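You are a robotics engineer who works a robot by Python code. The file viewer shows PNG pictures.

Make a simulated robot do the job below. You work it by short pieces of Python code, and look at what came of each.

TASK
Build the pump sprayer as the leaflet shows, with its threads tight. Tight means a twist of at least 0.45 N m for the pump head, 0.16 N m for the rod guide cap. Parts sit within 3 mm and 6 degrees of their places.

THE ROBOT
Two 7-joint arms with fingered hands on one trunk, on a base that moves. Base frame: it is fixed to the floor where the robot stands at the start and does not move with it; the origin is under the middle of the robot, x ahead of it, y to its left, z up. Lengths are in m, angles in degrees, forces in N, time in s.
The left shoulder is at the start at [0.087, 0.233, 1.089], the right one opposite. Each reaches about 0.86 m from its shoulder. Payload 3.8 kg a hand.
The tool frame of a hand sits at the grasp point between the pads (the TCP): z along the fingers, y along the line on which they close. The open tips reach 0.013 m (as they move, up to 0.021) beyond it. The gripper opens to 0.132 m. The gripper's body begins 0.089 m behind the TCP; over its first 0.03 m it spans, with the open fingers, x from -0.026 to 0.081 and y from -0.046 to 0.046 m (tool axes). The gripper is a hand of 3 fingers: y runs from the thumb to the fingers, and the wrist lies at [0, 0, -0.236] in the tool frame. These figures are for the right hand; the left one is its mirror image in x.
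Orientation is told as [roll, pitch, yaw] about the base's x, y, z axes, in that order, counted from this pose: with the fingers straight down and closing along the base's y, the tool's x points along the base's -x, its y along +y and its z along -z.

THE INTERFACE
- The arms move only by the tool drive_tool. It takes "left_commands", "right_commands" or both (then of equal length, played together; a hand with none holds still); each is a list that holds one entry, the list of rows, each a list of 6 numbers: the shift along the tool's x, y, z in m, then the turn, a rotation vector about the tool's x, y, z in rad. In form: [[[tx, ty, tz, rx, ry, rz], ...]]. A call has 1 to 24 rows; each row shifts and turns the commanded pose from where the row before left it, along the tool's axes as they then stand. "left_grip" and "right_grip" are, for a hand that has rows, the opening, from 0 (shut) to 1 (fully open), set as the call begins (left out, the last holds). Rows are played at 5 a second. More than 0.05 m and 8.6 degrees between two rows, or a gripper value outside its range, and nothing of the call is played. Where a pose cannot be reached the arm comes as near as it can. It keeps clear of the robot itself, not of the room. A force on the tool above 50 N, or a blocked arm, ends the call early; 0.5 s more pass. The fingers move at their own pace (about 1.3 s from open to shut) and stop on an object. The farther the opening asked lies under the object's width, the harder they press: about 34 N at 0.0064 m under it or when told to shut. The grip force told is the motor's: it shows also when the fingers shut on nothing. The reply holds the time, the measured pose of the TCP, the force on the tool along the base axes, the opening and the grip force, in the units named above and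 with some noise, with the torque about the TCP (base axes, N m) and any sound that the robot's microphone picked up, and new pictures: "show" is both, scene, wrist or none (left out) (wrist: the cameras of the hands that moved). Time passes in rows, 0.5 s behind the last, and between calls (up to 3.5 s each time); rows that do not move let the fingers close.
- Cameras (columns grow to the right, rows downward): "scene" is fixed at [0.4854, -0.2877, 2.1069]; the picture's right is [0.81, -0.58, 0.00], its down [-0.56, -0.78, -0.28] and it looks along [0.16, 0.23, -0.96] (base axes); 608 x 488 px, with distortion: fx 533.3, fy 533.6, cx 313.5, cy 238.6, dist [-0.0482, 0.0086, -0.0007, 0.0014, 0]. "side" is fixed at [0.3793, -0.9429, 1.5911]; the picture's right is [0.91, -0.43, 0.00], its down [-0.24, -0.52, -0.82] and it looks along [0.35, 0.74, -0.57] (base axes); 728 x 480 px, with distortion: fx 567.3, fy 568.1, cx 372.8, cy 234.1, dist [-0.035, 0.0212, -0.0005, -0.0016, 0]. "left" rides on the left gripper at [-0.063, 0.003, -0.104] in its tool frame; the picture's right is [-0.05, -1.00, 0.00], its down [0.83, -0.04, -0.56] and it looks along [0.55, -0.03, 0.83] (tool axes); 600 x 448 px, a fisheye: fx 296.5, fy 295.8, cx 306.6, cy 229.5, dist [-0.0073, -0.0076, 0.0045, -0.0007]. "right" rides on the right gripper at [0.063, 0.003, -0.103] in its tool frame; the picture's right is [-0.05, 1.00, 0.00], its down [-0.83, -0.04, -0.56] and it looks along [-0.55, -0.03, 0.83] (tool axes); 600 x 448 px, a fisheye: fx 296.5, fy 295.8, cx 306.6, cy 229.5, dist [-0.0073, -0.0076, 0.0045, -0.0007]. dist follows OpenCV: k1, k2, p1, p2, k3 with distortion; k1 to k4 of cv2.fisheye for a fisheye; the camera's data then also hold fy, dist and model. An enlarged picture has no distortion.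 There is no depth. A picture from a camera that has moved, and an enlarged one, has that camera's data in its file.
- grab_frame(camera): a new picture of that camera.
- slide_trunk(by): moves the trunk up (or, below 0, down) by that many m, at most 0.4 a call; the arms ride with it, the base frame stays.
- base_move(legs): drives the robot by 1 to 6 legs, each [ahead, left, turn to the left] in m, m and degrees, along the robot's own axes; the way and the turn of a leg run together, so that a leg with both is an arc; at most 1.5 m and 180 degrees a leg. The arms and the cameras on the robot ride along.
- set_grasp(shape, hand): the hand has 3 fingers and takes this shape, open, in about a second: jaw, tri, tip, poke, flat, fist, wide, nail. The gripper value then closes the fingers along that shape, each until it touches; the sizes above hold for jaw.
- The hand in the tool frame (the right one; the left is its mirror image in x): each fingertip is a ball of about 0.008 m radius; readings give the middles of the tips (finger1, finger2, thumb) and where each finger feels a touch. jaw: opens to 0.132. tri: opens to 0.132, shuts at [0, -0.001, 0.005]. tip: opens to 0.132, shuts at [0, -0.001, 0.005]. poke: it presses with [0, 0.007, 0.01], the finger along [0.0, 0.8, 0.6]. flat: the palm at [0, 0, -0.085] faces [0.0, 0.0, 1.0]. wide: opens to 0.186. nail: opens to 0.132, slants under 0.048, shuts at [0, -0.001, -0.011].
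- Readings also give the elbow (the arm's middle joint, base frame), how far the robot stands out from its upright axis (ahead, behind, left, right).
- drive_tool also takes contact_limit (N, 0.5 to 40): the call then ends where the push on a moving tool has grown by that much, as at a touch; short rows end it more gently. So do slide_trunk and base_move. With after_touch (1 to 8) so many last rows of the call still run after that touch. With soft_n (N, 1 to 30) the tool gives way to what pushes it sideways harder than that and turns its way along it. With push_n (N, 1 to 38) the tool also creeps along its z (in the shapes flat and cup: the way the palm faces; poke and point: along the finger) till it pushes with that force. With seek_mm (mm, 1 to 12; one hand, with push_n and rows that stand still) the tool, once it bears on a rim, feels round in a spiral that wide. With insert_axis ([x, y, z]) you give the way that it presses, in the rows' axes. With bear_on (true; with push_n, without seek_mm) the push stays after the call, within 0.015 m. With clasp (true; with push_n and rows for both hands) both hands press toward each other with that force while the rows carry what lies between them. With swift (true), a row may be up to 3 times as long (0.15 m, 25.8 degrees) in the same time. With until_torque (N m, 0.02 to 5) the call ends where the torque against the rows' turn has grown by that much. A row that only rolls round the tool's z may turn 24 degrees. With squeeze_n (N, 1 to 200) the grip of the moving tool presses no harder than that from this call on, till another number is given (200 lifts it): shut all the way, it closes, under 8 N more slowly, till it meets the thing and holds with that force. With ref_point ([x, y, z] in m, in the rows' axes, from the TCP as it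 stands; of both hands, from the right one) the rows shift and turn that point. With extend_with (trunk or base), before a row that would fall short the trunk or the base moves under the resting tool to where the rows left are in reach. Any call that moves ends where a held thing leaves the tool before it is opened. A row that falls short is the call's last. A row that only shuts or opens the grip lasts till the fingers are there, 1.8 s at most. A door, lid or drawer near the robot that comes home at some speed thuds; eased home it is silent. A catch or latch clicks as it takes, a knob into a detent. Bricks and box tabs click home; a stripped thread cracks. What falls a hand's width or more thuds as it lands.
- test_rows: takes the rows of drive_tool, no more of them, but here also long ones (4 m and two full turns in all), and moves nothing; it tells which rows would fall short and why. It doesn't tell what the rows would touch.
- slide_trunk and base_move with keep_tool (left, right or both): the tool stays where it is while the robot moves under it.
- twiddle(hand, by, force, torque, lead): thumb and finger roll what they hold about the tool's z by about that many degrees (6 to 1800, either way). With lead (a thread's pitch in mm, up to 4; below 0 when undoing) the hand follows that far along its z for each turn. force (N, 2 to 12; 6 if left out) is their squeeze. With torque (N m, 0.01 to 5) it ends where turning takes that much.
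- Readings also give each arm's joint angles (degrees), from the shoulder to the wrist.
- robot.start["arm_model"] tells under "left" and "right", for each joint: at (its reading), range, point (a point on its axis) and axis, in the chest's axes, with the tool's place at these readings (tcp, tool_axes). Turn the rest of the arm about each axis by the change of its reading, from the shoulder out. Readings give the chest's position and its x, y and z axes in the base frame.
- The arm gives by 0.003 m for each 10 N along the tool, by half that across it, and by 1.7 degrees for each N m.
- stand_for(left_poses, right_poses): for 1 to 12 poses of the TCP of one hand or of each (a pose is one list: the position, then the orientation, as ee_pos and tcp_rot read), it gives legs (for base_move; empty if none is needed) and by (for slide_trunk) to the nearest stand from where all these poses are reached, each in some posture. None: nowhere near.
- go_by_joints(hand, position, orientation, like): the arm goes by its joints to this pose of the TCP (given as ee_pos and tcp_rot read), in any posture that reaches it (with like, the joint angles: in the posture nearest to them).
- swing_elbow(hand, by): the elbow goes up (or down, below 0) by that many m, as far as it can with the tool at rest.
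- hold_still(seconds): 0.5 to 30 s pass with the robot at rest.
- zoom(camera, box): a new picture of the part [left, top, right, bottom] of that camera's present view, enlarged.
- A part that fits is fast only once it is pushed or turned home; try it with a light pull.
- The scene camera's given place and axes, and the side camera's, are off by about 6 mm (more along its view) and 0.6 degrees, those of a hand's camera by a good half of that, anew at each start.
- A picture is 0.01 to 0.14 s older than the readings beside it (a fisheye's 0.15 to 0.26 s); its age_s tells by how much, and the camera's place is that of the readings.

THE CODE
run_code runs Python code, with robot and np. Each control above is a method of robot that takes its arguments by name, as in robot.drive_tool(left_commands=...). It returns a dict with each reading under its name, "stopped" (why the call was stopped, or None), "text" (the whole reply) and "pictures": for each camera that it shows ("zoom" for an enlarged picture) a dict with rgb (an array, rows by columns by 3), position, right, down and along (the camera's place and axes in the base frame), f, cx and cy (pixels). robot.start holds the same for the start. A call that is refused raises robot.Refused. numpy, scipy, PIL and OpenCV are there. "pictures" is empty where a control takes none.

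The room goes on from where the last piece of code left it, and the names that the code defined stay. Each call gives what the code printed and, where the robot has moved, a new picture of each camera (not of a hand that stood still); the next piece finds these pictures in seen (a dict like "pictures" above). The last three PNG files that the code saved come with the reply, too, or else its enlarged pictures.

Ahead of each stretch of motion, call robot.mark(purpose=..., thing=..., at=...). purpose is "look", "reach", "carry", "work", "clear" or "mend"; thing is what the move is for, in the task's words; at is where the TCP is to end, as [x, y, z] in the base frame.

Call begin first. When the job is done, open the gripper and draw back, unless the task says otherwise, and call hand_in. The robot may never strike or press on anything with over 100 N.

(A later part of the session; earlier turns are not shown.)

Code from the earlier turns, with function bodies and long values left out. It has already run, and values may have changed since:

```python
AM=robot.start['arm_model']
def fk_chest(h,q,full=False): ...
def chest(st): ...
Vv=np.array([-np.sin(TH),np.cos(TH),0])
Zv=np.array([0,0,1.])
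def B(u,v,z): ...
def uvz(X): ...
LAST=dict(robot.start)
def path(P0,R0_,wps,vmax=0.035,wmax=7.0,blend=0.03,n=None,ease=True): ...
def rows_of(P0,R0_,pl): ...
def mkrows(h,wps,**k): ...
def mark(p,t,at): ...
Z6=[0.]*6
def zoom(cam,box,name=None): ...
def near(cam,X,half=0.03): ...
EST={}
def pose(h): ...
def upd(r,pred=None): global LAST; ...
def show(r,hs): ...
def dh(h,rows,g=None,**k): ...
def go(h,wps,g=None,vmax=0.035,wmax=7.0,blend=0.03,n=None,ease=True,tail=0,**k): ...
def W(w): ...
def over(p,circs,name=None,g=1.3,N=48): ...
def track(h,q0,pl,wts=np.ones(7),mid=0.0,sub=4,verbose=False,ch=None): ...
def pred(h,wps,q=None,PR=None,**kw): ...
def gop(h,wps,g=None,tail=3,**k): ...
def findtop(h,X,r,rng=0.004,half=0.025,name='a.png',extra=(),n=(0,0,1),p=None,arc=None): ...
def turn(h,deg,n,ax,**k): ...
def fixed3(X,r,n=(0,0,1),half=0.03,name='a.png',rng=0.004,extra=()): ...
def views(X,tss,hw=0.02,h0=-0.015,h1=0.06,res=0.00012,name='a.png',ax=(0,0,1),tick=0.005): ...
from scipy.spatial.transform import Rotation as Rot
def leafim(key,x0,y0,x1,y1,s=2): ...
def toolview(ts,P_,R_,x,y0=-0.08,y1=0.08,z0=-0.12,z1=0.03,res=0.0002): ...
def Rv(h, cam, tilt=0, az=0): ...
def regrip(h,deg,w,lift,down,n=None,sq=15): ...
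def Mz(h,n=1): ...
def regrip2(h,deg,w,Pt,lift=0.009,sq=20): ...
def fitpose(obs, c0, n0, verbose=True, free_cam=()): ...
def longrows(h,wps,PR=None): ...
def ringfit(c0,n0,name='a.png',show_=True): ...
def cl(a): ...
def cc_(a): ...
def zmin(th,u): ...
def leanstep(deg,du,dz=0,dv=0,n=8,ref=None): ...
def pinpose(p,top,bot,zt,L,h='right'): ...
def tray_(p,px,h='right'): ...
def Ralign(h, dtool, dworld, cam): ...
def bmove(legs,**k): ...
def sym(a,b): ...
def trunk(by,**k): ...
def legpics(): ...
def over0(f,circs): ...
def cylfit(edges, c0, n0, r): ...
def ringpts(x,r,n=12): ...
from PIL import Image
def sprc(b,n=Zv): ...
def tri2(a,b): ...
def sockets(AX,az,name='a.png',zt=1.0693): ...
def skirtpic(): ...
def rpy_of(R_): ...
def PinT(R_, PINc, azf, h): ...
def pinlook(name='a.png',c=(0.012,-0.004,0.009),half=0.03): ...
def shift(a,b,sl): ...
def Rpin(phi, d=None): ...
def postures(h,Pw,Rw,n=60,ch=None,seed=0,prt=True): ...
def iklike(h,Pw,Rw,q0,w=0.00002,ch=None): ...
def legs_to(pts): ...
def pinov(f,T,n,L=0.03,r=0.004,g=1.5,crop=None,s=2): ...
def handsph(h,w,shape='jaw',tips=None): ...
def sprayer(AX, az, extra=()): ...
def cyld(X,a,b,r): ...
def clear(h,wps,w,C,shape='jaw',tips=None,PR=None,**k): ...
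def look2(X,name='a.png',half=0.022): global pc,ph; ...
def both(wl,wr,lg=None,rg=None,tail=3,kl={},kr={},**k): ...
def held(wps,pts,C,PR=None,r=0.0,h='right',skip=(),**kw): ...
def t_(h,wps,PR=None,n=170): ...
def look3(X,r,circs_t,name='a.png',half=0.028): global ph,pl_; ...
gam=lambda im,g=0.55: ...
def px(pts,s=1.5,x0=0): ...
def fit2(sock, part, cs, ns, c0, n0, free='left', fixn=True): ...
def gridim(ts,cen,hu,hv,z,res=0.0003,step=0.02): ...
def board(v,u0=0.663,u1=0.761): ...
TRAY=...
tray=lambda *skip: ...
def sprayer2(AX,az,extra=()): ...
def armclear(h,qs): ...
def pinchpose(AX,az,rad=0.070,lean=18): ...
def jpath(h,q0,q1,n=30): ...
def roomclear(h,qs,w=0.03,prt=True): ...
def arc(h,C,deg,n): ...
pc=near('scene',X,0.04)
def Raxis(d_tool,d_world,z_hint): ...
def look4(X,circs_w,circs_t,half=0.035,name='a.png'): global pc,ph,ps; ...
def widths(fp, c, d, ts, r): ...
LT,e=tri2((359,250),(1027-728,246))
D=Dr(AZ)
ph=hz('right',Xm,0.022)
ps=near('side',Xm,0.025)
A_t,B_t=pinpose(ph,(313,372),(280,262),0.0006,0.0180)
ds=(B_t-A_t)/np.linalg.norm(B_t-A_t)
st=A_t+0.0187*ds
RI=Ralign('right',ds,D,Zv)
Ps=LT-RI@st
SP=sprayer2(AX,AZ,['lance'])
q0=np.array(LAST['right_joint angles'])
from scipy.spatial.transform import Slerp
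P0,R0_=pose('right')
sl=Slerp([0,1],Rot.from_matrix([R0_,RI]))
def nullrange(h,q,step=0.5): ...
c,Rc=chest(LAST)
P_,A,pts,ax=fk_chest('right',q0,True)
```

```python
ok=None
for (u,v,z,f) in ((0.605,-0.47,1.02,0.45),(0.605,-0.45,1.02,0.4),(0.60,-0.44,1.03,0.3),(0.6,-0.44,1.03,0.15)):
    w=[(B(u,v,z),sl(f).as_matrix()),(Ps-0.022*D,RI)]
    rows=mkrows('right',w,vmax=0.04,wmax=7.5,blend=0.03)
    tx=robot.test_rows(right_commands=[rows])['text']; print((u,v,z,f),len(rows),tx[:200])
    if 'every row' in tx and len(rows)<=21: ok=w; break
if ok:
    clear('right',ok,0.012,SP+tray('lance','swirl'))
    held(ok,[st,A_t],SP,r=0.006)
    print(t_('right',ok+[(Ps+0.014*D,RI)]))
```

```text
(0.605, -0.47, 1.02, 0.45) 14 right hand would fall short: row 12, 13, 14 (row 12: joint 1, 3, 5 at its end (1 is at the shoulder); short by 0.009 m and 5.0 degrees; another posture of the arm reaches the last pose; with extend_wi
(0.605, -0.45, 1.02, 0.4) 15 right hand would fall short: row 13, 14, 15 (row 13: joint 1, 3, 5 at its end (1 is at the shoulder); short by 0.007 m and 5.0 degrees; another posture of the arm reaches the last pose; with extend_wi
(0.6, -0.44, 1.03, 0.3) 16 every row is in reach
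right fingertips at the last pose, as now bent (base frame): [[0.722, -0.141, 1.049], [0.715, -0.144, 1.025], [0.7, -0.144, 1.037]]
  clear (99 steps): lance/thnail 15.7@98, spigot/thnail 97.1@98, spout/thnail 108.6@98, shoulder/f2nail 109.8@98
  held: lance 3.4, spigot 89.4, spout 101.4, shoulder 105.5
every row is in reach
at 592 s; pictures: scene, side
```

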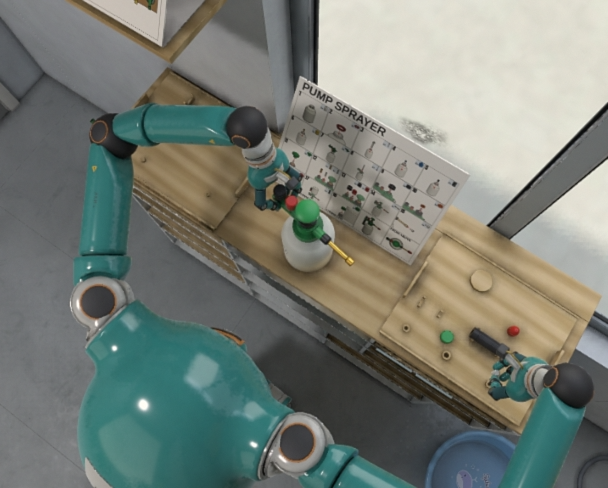

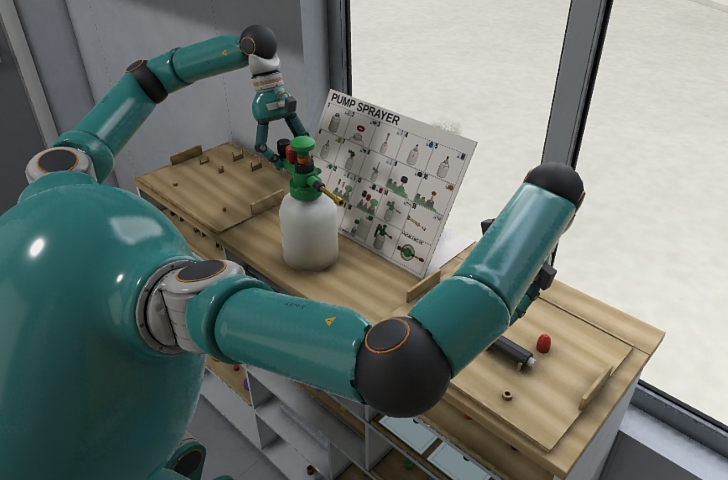

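```python
print([ (c[0],uvz(c[1]).round(4),uvz(c[2]).round(4),c[3]) for c in SP if c[0] in('lance','spigot')])
Hh=np.cross(D,Zv)
Rup=Rot.from_rotvec(np.radians(20)*Hh).as_matrix()@RI; print(uvz(Rup[:,2]))
for (u,v,z,f) in ((0.60,-0.44,1.03,0.3),(0.6,-0.44,1.03,0.15),(0.6,-0.43,1.03,0.2),(0.59,-0.42,1.02,0.2),(0.59,-0.42,1.02,0.0),(0.62,-0.43,1.0,0.2),(0.58,-0.40,1.0,0.3)):
    w=[(B(u,v,z),sl(f).as_matrix()),(Ps-0.022*D,RI)]
    rows=mkrows('right',w,vmax=0.04,wmax=7.5,blend=0.03)
    ex=rows_of(Ps-0.022*D,RI,[(Ps-0.022*D,Rup)])
    tx=robot.test_rows(right_commands=[rows+ex])['text']; print((u,v,z,f),len(rows),tx[:130].split('\n')[0])
```

```text
[('spigot', array([ 0.6351, -0.2662,  1.0423]), array([ 0.6328, -0.28  ,  1.0423]), 0.006), ('lance', array([ 0.6347, -0.2682,  1.0423]), array([ 0.6315, -0.2879,  1.0423]), 0.011), ('lance', array([ 0.6318, -0.286 ,  1.0423]), array([ 0.6187, -0.3649,  1.0423]), 0.007)]
[0.2769 0.8966 0.3456]
(0.6, -0.44, 1.03, 0.3) 16 every row is in reach
(0.6, -0.44, 1.03, 0.15) 18 every row is in reach
(0.6, -0.43, 1.03, 0.2) 17 every row is in reach
(0.59, -0.42, 1.02, 0.2) 18 every row is in reach
(0.59, -0.42, 1.02, 0.0) 20 every row is in reach
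(0.62, -0.43, 1.0, 0.2) 17 every row is in reach
(0.58, -0.4, 1.0, 0.3) 17 every row is in reach
at 592 s; pictures: scene, side
```

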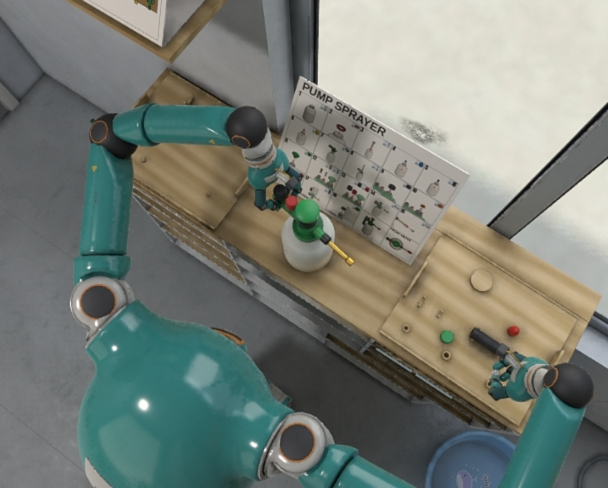

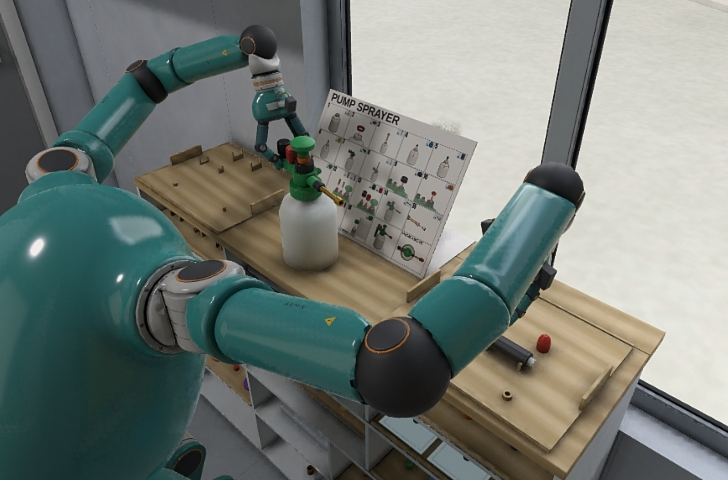

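```python
SP=[c for c in SP if c[0]!='lance']+[('lance',B(0.6347,-0.2682,1.042),B(0.6315,-0.2879,1.042),0.011),('lance',B(0.6318,-0.286,1.042),LT.copy(),0.0076)]
w=[(B(0.60,-0.435,1.03),sl(0.15).as_matrix()),(Ps-0.025*D,RI)]
clear('right',w,0.012,SP+tray('lance','swirl')); held(w,[st,A_t],SP,r=0.006)
mark('carry','swirl insert',Ps+0.01*D)
r=gop('right',w,vmax=0.04,wmax=7.5,blend=0.03)
print(LAST['right_joint angles'],uvz(pose('right')[0]),uvz(Ps-0.025*D))
look4(LT-0.012*D,[(LT,0.0075,D),(LT,0.004,D)],[(st,0.0035,ds),(A_t,0.0062,ds),(A_t+0.008*ds,0.0062,ds)],half=0.035)
```

```text
clear (106 steps): lance/thnail 28.0@105, spigot/thnail 100.1@105, spout/thnail 111.6@105, shoulder/f2nail 112.6@105
  held: lance 18.7, spigot 92.4, spout 104.4, shoulder 108.0
right t 597.4 uvz [ 0.611  -0.3962  1.0368] rot [-171.7, 89.5, 102.5] F [ 0.6  0.6 -0.2] M [-0.01 -0.02  0.  ] w 0.0031 g 6.3 q [25.2, 57.4, 18.2, 128.2, 127.4, -48.9, 43.3]
  | left_mean force: [0.09, 0.38, 0.07]
  | left_touch: [[-0.0117, 0.0126, 0.0049], [0.0127, 0.0131, 0.0048], [0.0005, -0.0132, 0.0032]]
  | right_mean force: [-0.51, 0.04, -0.07]
  | right_touch: [[0.0096, 0.0049, 0.0054], -, [0.0027, -0.0048, 0.004]]
  | stops so far: 1
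[25.2, 57.4, 18.2, 128.2, 127.4, -48.9, 43.3] [ 0.611  -0.3962  1.0368] [ 0.6118 -0.3959  1.0359]
at 597 s; pictures: scene, right, side, a.png
```

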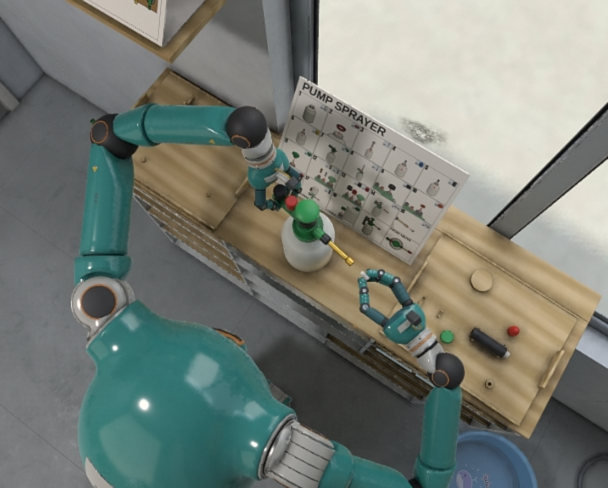

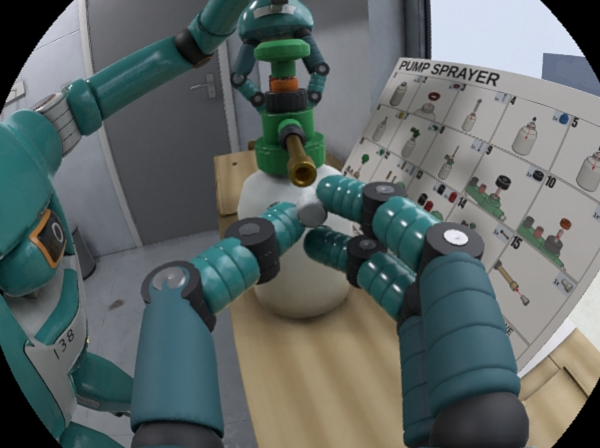

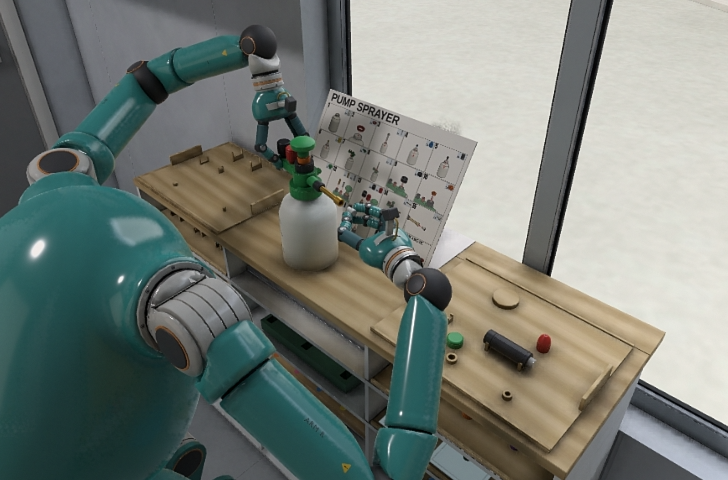

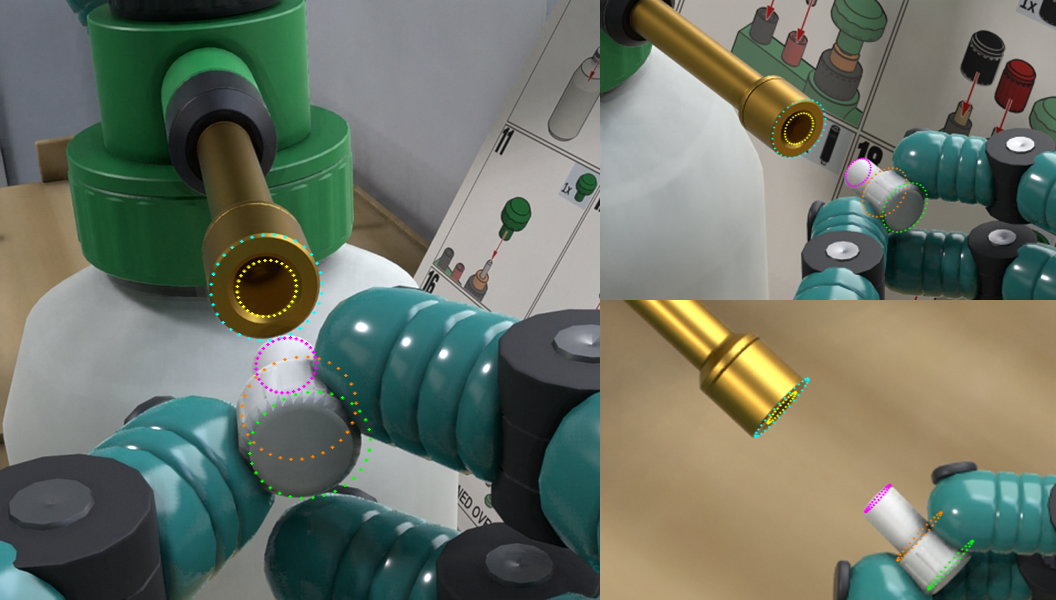

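```python
r=go('right',[(Ps-0.003*D,RI)],vmax=0.01,tail=3)
look4(LT-0.004*D,[(LT,0.0075,D),(LT,0.004,D)],[(st,0.0035,ds),(A_t,0.0058,ds)],half=0.022)
Image.fromarray(np.hstack([ph['rgb'][60:540,60:540],pc['rgb'][:480,64:544],np.pad(ps['rgb'],((0,1),(0,0),(0,0)))[:480,124:604]])).save('b.png')
```

```text
right t 598.9 uvz [ 0.6151 -0.374   1.0353] rot [-171.4, 89.5, 102.7] F [ 0.1  0.8 -0.5] M [0.01 0.01 0.  ] w 0.0031 g 7.4 q [28.1, 58.0, 13.4, 129.4, 124.2, -45.0, 45.3]
  | left_mean force: [-0.25, 0.5, -0.14]
  | left_touch: [[-0.0125, 0.0128, 0.0047], [0.0126, 0.0128, 0.0053], [-0.0004, -0.0131, 0.0033]]
  | right_mean force: [0.04, 0.09, -0.41]
  | right_touch: [[0.0088, 0.0049, 0.0045], -, [0.0028, -0.0048, 0.0044]]
  | stops so far: 1
at 599 s; pictures: scene, right, side, a.png, b.png
```

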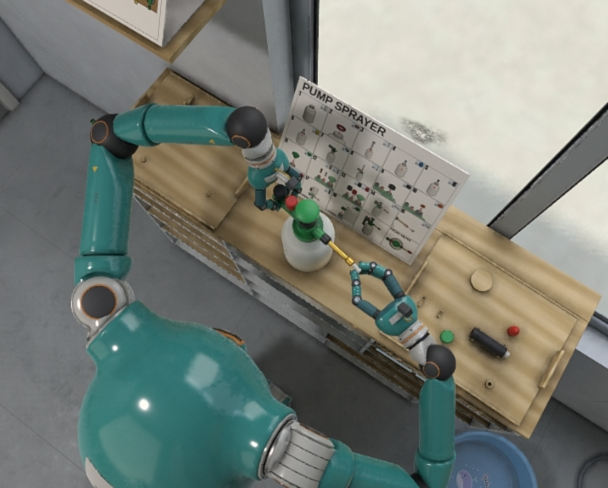

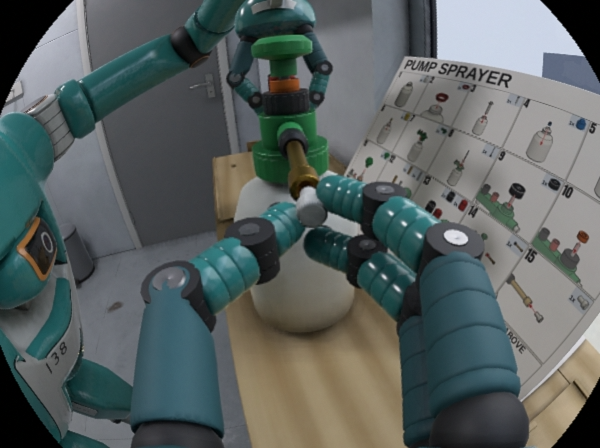

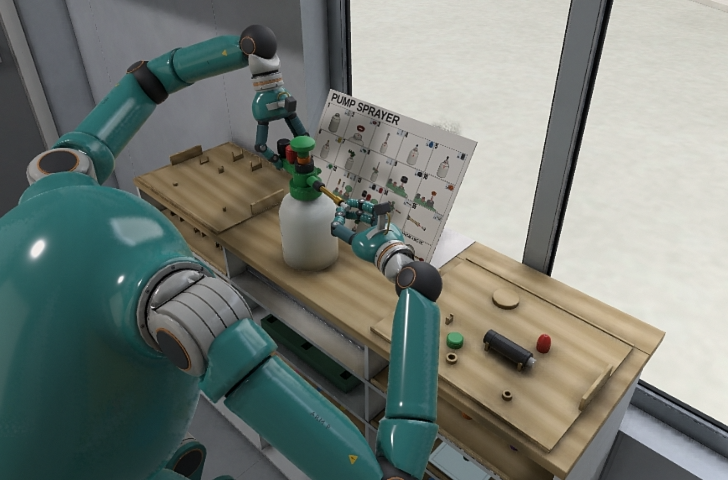

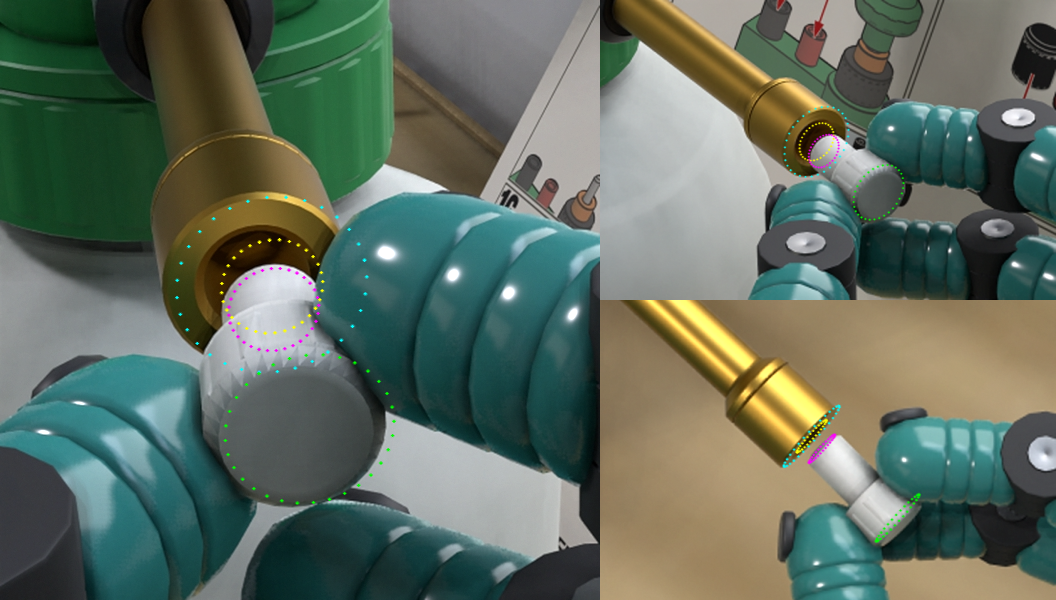

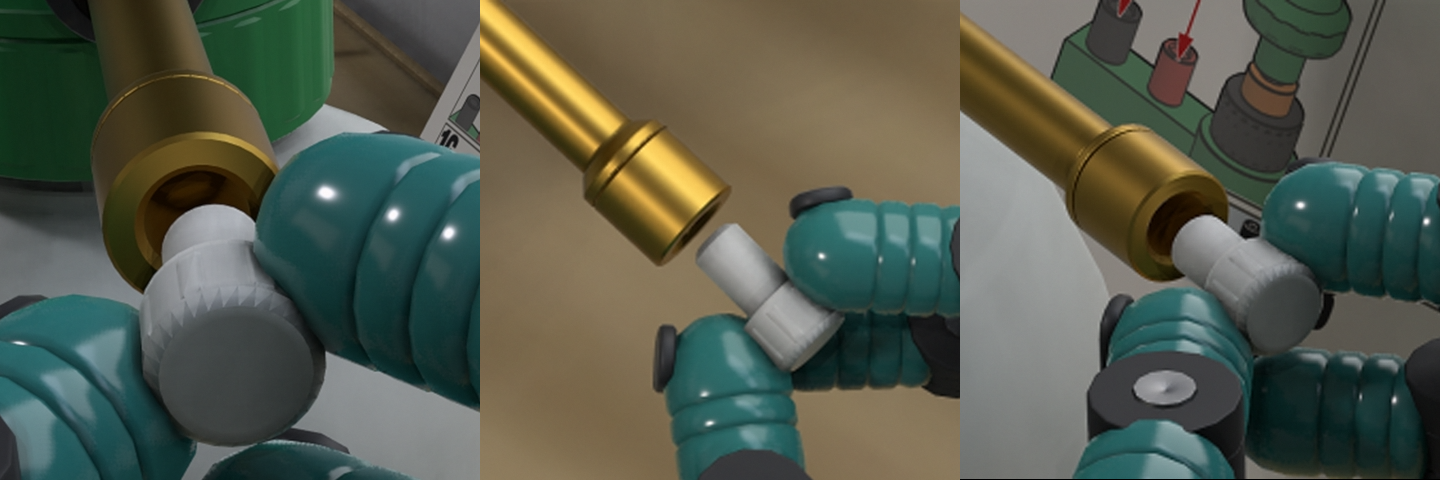

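```python
P_,R_=pose('right'); Hh=np.cross(D,Zv)  # Hh: toward +u
P1=P_-0.0004*Hh+0.0005*Zv
mark('work','swirl insert',P1+0.014*D)
rows=rows_of(P_,R_,[(P1+k*D,R_) for k in (0.001,0.003,0.005,0.007,0.009,0.0105,0.012,0.0135,0.0145)])+[Z6]*3
r=dh('right',rows,contact_limit=4.0)
print((pose('right')[0]-P1)@D)
look4(LT-0.002*D,[(LT,0.0075,D)],[(A_t,0.0058,ds)],half=0.022)
Image.fromarray(np.hstack([ph['rgb'][60:540,60:540],pc['rgb'][:480,64:544],np.pad(ps['rgb'],((0,1),(0,0),(0,0)))[:480,124:604]])).save('a.png')
```

```text
right t 601.5 uvz [ 0.6172 -0.36    1.0359] rot [-171.5, 89.5, 102.7] F [ 0.5 -2.3 -0.5] M [0.07 0.02 0.  ] w 0.0024 g 7.1 q [30.1, 58.6, 10.4, 130.3, 122.0, -42.4, 47.2]
  | left_mean force: [-0.06, 1.87, -0.09]
  | left_touch: [[-0.0124, 0.0136, 0.0047], [0.012, 0.0127, 0.0048], [-0.0003, -0.0132, 0.0028]]
  | right_mean force: [0.17, -2.45, -0.04]
  | right_touch: [[0.0092, 0.0051, 0.0057], -, [0.0032, -0.0057, 0.0051]]
  | stops so far: 1
0.014190566655779372
at 602 s; pictures: scene, right, side, a.png
```

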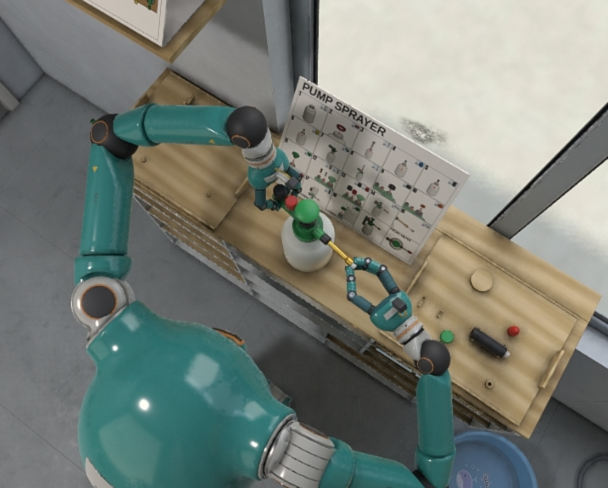

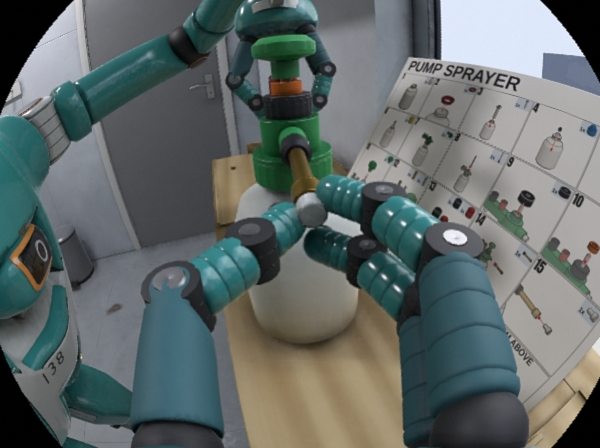

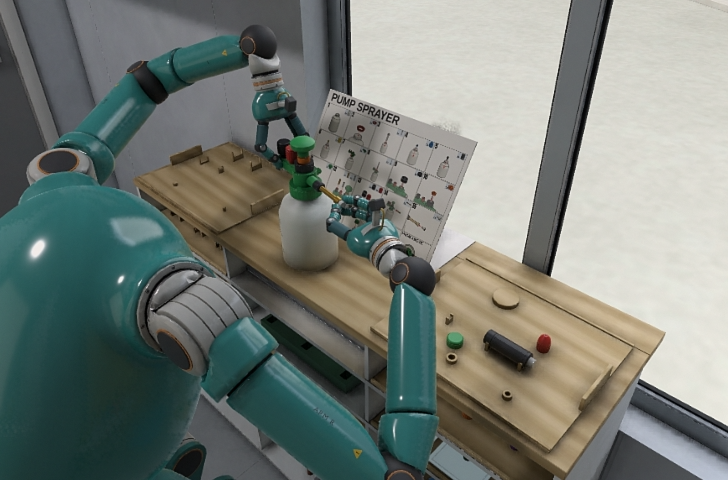

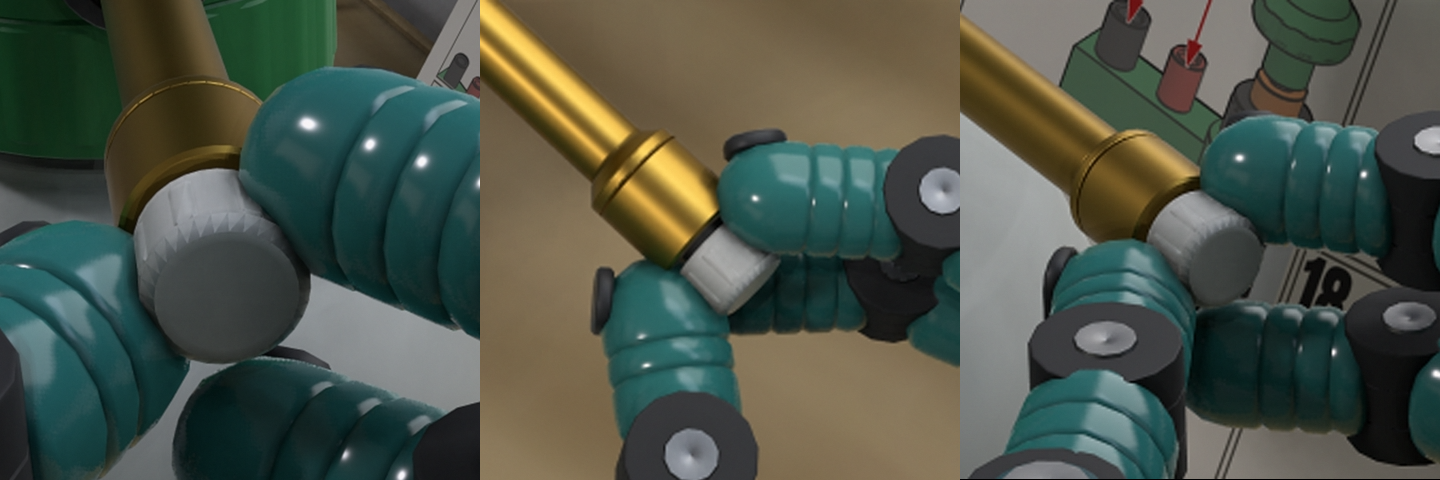

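```python
print(LAST['right_fingertips'])
P_,R_=pose('right'); TOP=P_+R_@A_t
nail=np.array([0.012,0.0125,0.0145])
Pn=TOP-0.004*D-R_@nail
print(uvz(Pn-P_))
rows=[Z6,Z6]+rows_of(P_,R_,[(P_-0.004*D,R_),(P_-0.011*D,R_),(P_-0.017*D+0.15*((Pn-P_)-((Pn-P_)@D)*D),R_),(P_-0.0185*D+0.65*((Pn-P_)-((Pn-P_)@D)*D),R_),(Pn,R_)])+[Z6]*3
mark('work','swirl insert',Pn+0.006*D)
r=dh('right',rows,W(0.010))
print(LAST['right_fingertips'])
look4(LT-0.006*D,[(LT,0.0075,D)],[(A_t,0.0058,ds)],half=0.022)
Image.fromarray(np.hstack([ph['rgb'][60:540,60:540],pc['rgb'][:480,64:544],np.pad(ps['rgb'],((0,1),(0,0),(0,0)))[:480,124:604]])).save('a.png')
```

```text
[[0.0114, 0.0095, 0.0057], [-0.0108, 0.0039, 0.0025], [-0.0001, -0.0112, 0.0045]]
[-0.0151 -0.0141 -0.0069]
right t 604.1 uvz [ 0.6027 -0.3738  1.0291] rot [-171.0, 89.5, 103.3] F [0.4 0.2 0.6] M [-0.01  0.05 -0.01] w 0.0107 g 0.1 q [25.3, 57.1, 14.7, 131.5, 123.8, -44.9, 45.0]
  | left_mean force: [0.11, -0.09, 0.08]
  | left_touch: [[-0.0121, 0.0133, 0.0047], [0.0119, 0.0131, 0.0051], [0.0001, -0.0132, 0.0038]]
  | right_mean force: [-0.31, -0.12, -0.31]
  | stops so far: 1
[[0.0116, 0.0137, 0.0051], [-0.012, 0.0134, 0.0048], [0.0003, -0.0136, 0.0043]]
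at 604 s; pictures: scene, right, side, a.png
```

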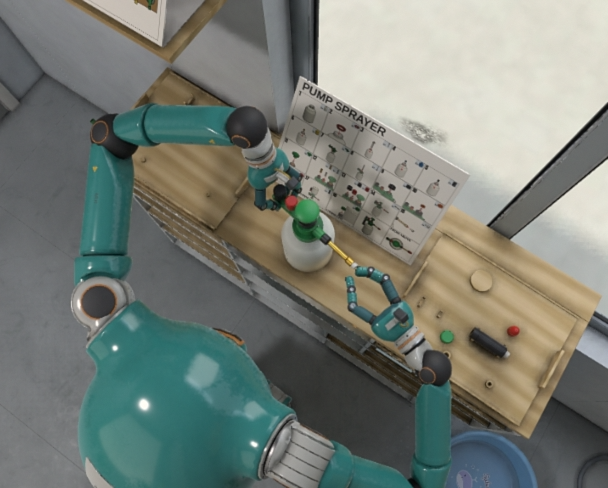

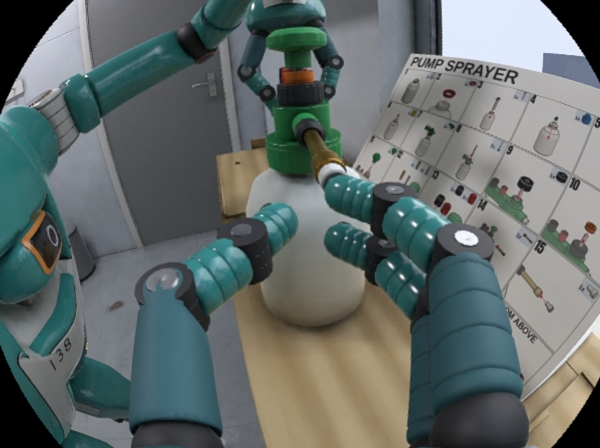

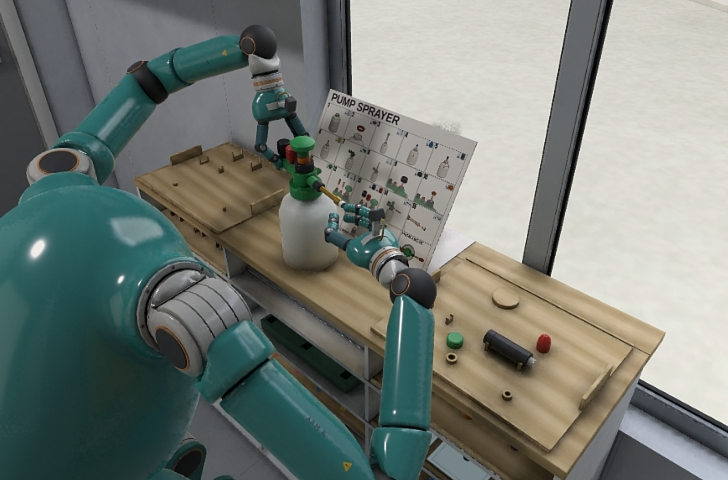

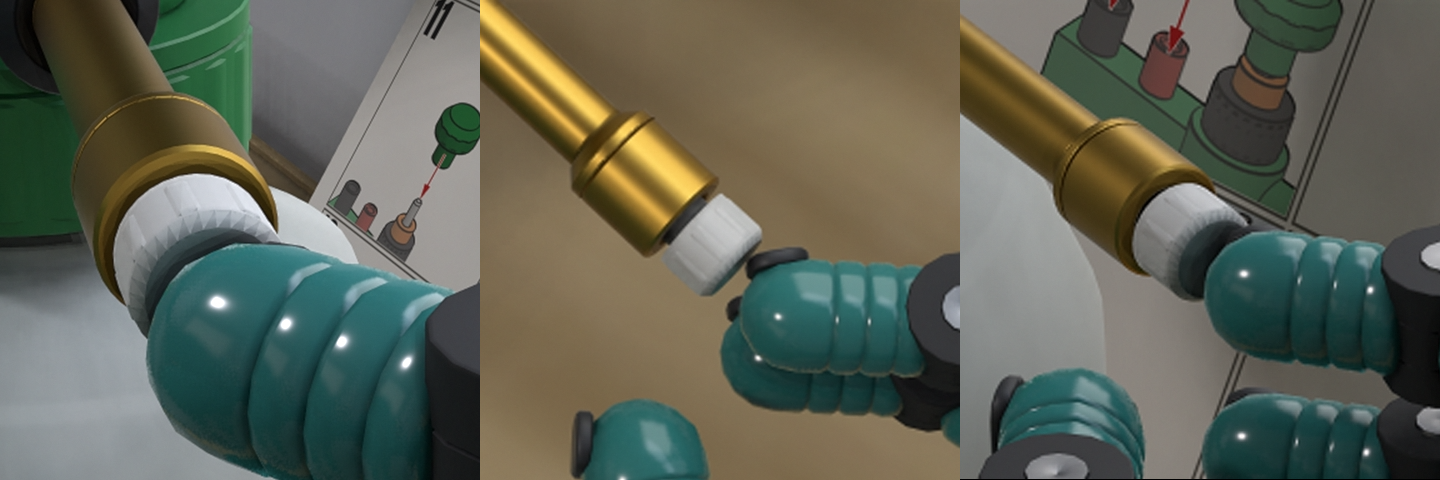

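```python
P_,R_=pose('right'); P1=P_.copy()
rows=rows_of(P_,R_,[(P_+k*0.0012*D,R_) for k in range(1,10)])+[Z6]*2
r=dh('right',rows,contact_limit=6.0)
print((pose('right')[0]-P1)@D, r['stopped'])
look4(LT-0.006*D,[(LT,0.0075,D)],[(A_t,0.0058,ds)],half=0.022)
Image.fromarray(np.hstack([ph['rgb'][60:540,60:540],pc['rgb'][:480,64:544],np.pad(ps['rgb'],((0,1),(0,0),(0,0)))[:480,124:604]])).save('a.png')
```

```text
STOPPED: stopped in row 7 (right hand): the force on the tool changed by as much as was asked; the commanded pose now lies on the row's line, as far along as the tool got
right t 606.0 uvz [ 0.6025 -0.3698  1.0302] rot [-172.0, 89.5, 102.3] F [-0.2 -3.1  0.1] M [-0.01 -0.02 -0.04] w 0.0098 g 0.0 q [25.8, 57.3, 13.9, 131.9, 123.2, -44.1, 45.6]
  | left_touch: [[-0.0112, 0.0129, 0.0043], [0.0121, 0.0127, 0.0052], [-0.0005, -0.013, 0.0033]]
  | right_touch: [[0.0083, 0.0119, 0.0151], -, -]
  | heard: snap
  | stops so far: 1
  | stopped in row 7 (right hand): the force on the tool changed by as much as was asked; the commanded pose now lies on the row's line, as far along as the tool got
0.003922609375320864 stopped in row 7 (right hand): the force on the tool changed by as much as was asked; the commanded pose now lies on the row's line, as far along as the tool got
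at 606 s; pictures: scene, right, side, a.png
```

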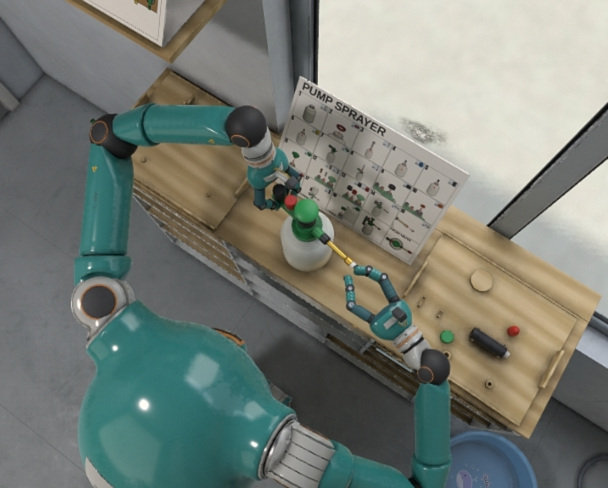

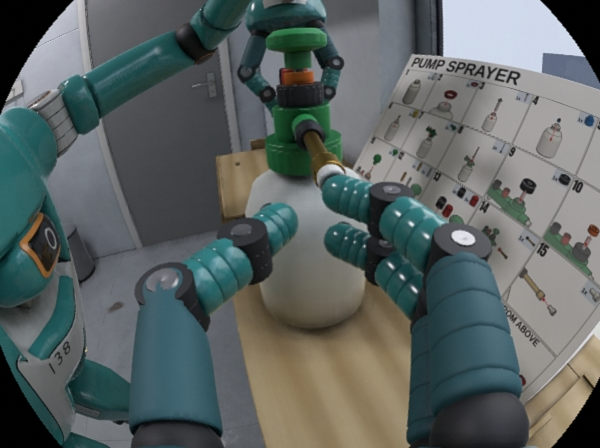

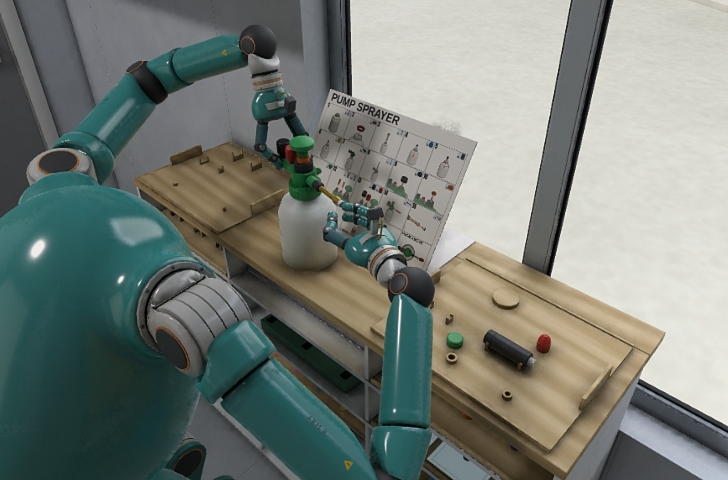

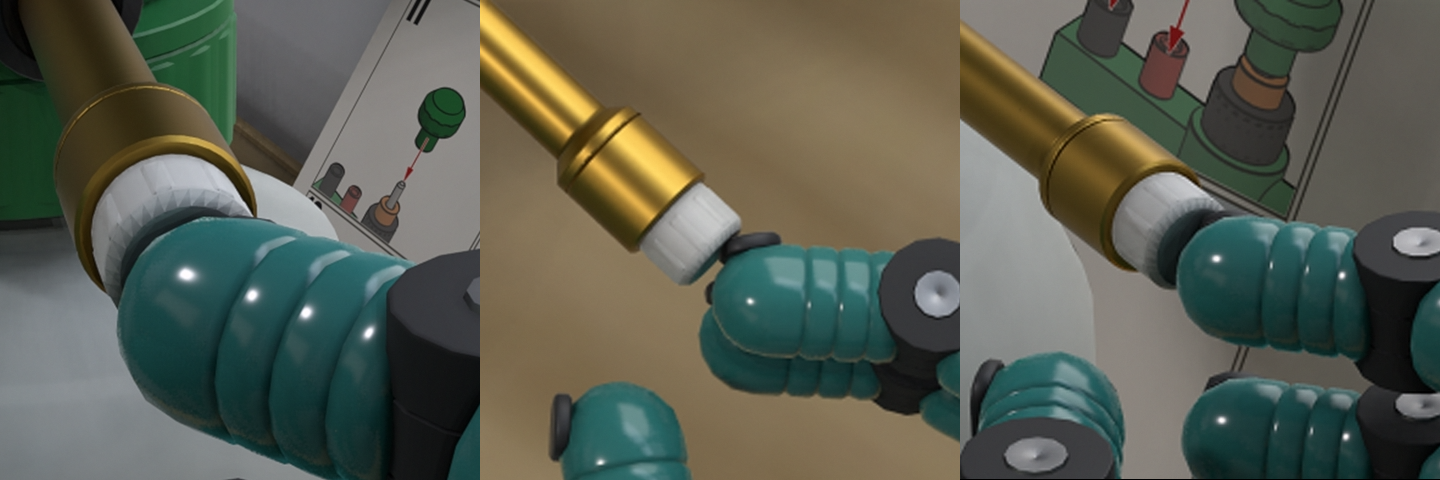

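```python
X=B(0.743,-0.739,0.863)
fs=near('side',X,0.03); fc=near('scene',X,0.03)
cc=[(B(0.743,-0.739,0.846),0.0115,Zv),(B(0.743,-0.739,0.866),0.0115,Zv),(B(0.743,-0.739,0.878),0.006,Zv)]
Image.fromarray(np.hstack([over(fs,cc,N=32),over(fc,cc,N=32)[:479]])).save('a.png')
pl_=zoom('right',[440,230,600,390]) if False else None
```

```text
at 606 s; pictures: a.png
```

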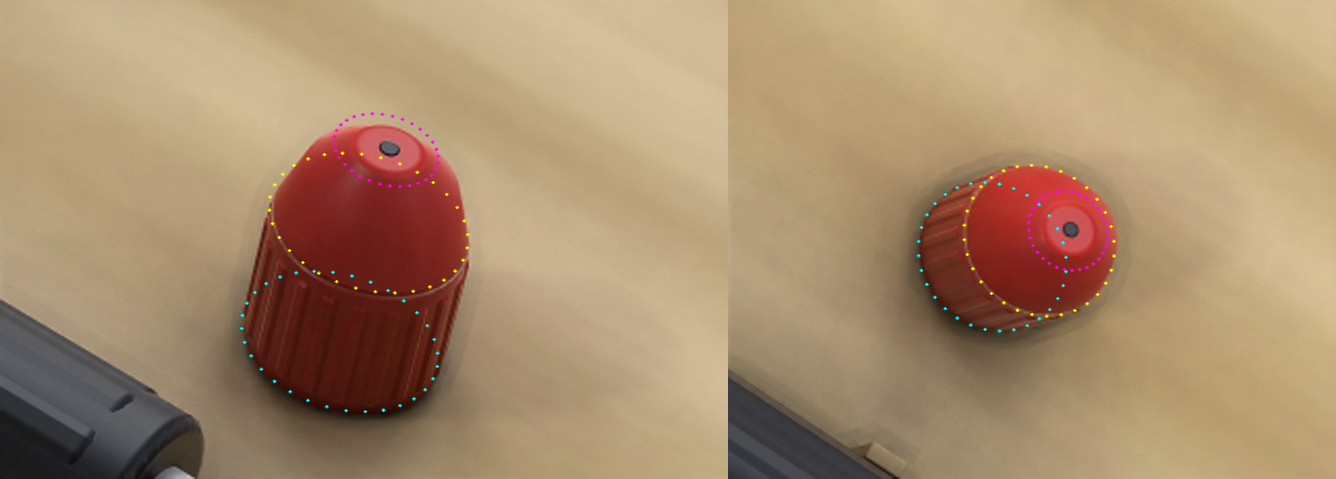

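```python
NZ=B(0.7432,-0.7392,0.878)
P_,R_=pose('right'); RG=Rv('right',81)
sl=Slerp([0,1],Rot.from_matrix([R_,RG]))
PG=NZ-0.013*Zv-RG@np.array([0,0.002,0])
w=[(P_-0.03*D,R_),(B(0.64,-0.52,1.01),sl(0.45).as_matrix()),(PG+0.09*Zv-0.02*Vv*-1,sl(0.95).as_matrix()),(PG+0.035*Zv,RG)]
SPs=SP+[('swirl',LT.copy(),LT-0.008*D,0.006)]
rows=mkrows('right',w,vmax=0.04,wmax=7.5); print(len(rows),robot.test_rows(right_commands=[rows])['text'][:300])
print(t_('right',w+[(PG,RG)]))
clear('right',w,0.04,SPs+tray('lance','swirl'))
clear('right',[(PG,RG)],0.04,tray('lance','swirl'),PR=(PG+0.035*Zv,RG))
o=track('right',LAST['right_joint angles'],path(P_,R_,w+[(PG,RG)]),mid=0.02); roomclear('right',[a[0] for a in o],w=0.04); print(o[-1])
```

```text
15 every row is in reach
right fingertips at the last pose, as now bent (base frame): [[0.968, -0.409, 0.894], [0.973, -0.432, 0.895], [0.944, -0.426, 0.896]]
every row is in reach
  clear (112 steps): swirl/f1tip 8.3@0, handle/thnail 12.1@111, lance/f1tip 15.2@0, noz/f1tip 16.0@111
  clear (9 steps): handle/thdip -7.0@8, noz/f1tip 9.0@4, bench/f1nail 10.6@8, board/f2dip 80.3@8
  shelf 523 wall 9000 leaflet 134 mm [0 0 5]
(array([ 76.443 ,  80.8532, -36.6142,  69.6073,  84.0491, -98.4211,  15.5498]), np.float64(5.830133143367481e-07), array([ 0.4449, -0.7434,  1.0608]))
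at 606 s; pictures: scene, side
```

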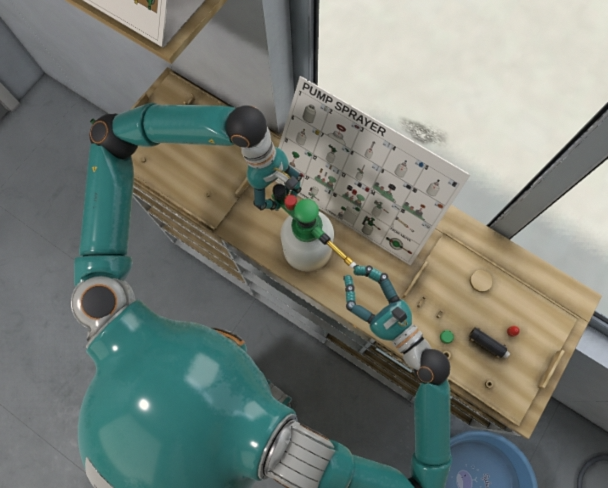

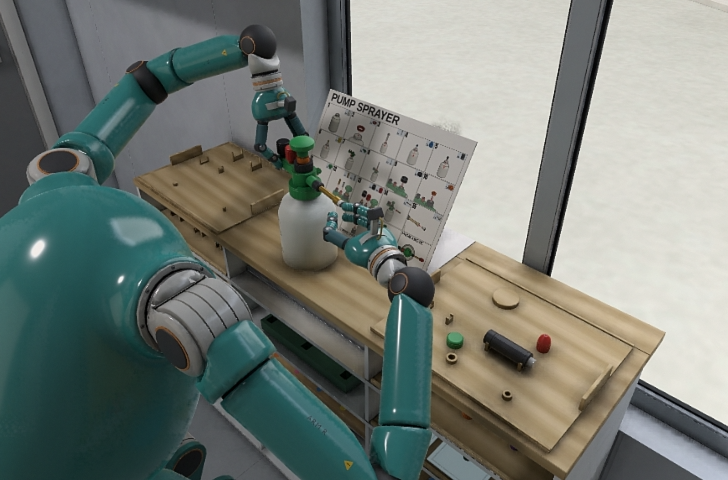

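```python
print(TRAY['handle'][0][0],[ (uvz(c[1]).round(4),uvz(c[2]).round(4),c[3]) for c in TRAY['handle']])
for cam in (10,25,40,110,125,135,150):
    RG=Rv('right',cam); PG=NZ-0.013*Zv-RG@np.array([0,0.002,0]); print(cam,end='')
    clear('right',[(PG,RG)],0.035,tray('lance','swirl'),PR=(PG+0.035*Zv,RG))
```

```text
handle [(array([ 0.685, -0.655,  0.865]), array([ 0.685, -0.755,  0.865]), 0.016)]
10  clear (9 steps): noz/f1tip 7.0@4, bench/f1nail 10.4@8, handle/thdip 25.1@8, board/f2pip 53.7@8
25  clear (9 steps): noz/f1tip 6.9@4, bench/f1nail 10.4@8, handle/thdip 15.3@8, board/f2pip 54.4@8
40  clear (9 steps): handle/thdip 6.7@8, noz/f1tip 6.9@4, bench/f1nail 10.4@8, board/f2pip 58.2@8
110  clear (9 steps): handle/thdip -4.2@8, noz/f1tip 6.7@4, bench/f1nail 10.4@8, board/thdip 82.2@8
125  clear (9 steps): handle/thdip 2.5@8, noz/f1tip 6.7@4, bench/f1nail 10.4@8, board/thpip 71.5@8
135  clear (9 steps): noz/f1tip 6.7@4, handle/thdip 9.2@8, bench/f1nail 10.4@8, board/thpip 65.0@8
150  clear (9 steps): noz/f1tip 6.7@4, bench/f1nail 10.4@8, handle/thdip 19.5@8, board/thpip 57.3@8
at 606 s; pictures: none, as the robot has not moved
```

```python
P_,R_=pose('right'); 
for cam in (145,25):
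    RG=Rv('right',cam); sl=Slerp([0,1],Rot.from_matrix([R_,RG])); PG=NZ-0.013*Zv-RG@np.array([0,0.002,0])
    w=[(P_-0.03*D,R_),(B(0.65,-0.53,1.0),sl(0.45).as_matrix()),(PG+0.085*Zv+0.02*Vv,sl(0.95).as_matrix()),(PG+0.03*Zv,RG)]
    rows=mkrows('right',w,vmax=0.04,wmax=7.5); tx=robot.test_rows(right_commands=[rows])['text']; print(cam,len(rows),tx[:100].split('\n')[0], t_('right',w+[(PG,RG)]))
    clear('right',w,0.036,SPs+tray('lance','swirl'))
    o=track('right',LAST['right_joint angles'],path(P_,R_,w+[(PG,RG)]),mid=0.02); m=roomclear('right',[a[0] for a in o],w=0.04); print(o[-1][0].round(0))
    if 'every row' in tx and m.min()>0.04: break
mark('reach','nozzle',PG)
r=gop('right',w,W(0.036),vmax=0.04,wmax=7.5)
cN=findtop('right',NZ-0.012*Zv,0.0115,extra=[(0.012,0.004),(-0.02,0.0115)])
```

```text
145 18 every row is in reach every row is in reach
  clear (113 steps): swirl/f1tip 7.2@0, noz/f1tip 11.3@112, lance/f1tip 14.6@0, handle/thnail 25.4@112
  shelf 522 wall 9000 leaflet 127 mm [0 0 6]
[ 78.  81. -39.  69.  85. -98. -49.]
right t 610.5 uvz [ 0.7427 -0.7404  0.8952] rot [-0.1, 0.0, -14.1] F [-0.1  0.1  0.3] M [-0.    0.02  0.  ] w 0.0363 g 0.1 q [85.4, 83.9, -46.7, 68.3, 89.1, -98.3, -48.8]
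  | left_mean force: [-0.05, 0.14, -0.06]
  | left_touch: [[-0.0111, 0.0136, 0.0059], [0.0121, 0.0131, 0.0054], [-0.0001, -0.0126, 0.0033]]
  | right_mean force: [-0.25, -0.09, -0.31]
  | stops so far: 1
fit [ 0.742  -0.7386  0.866 ] r 11.45 inl 0.69 shift [-1.2  0.6  0. ] tool [0.0016 0.0011 0.0292]
at 610 s; pictures: scene, right, side, a.png
```

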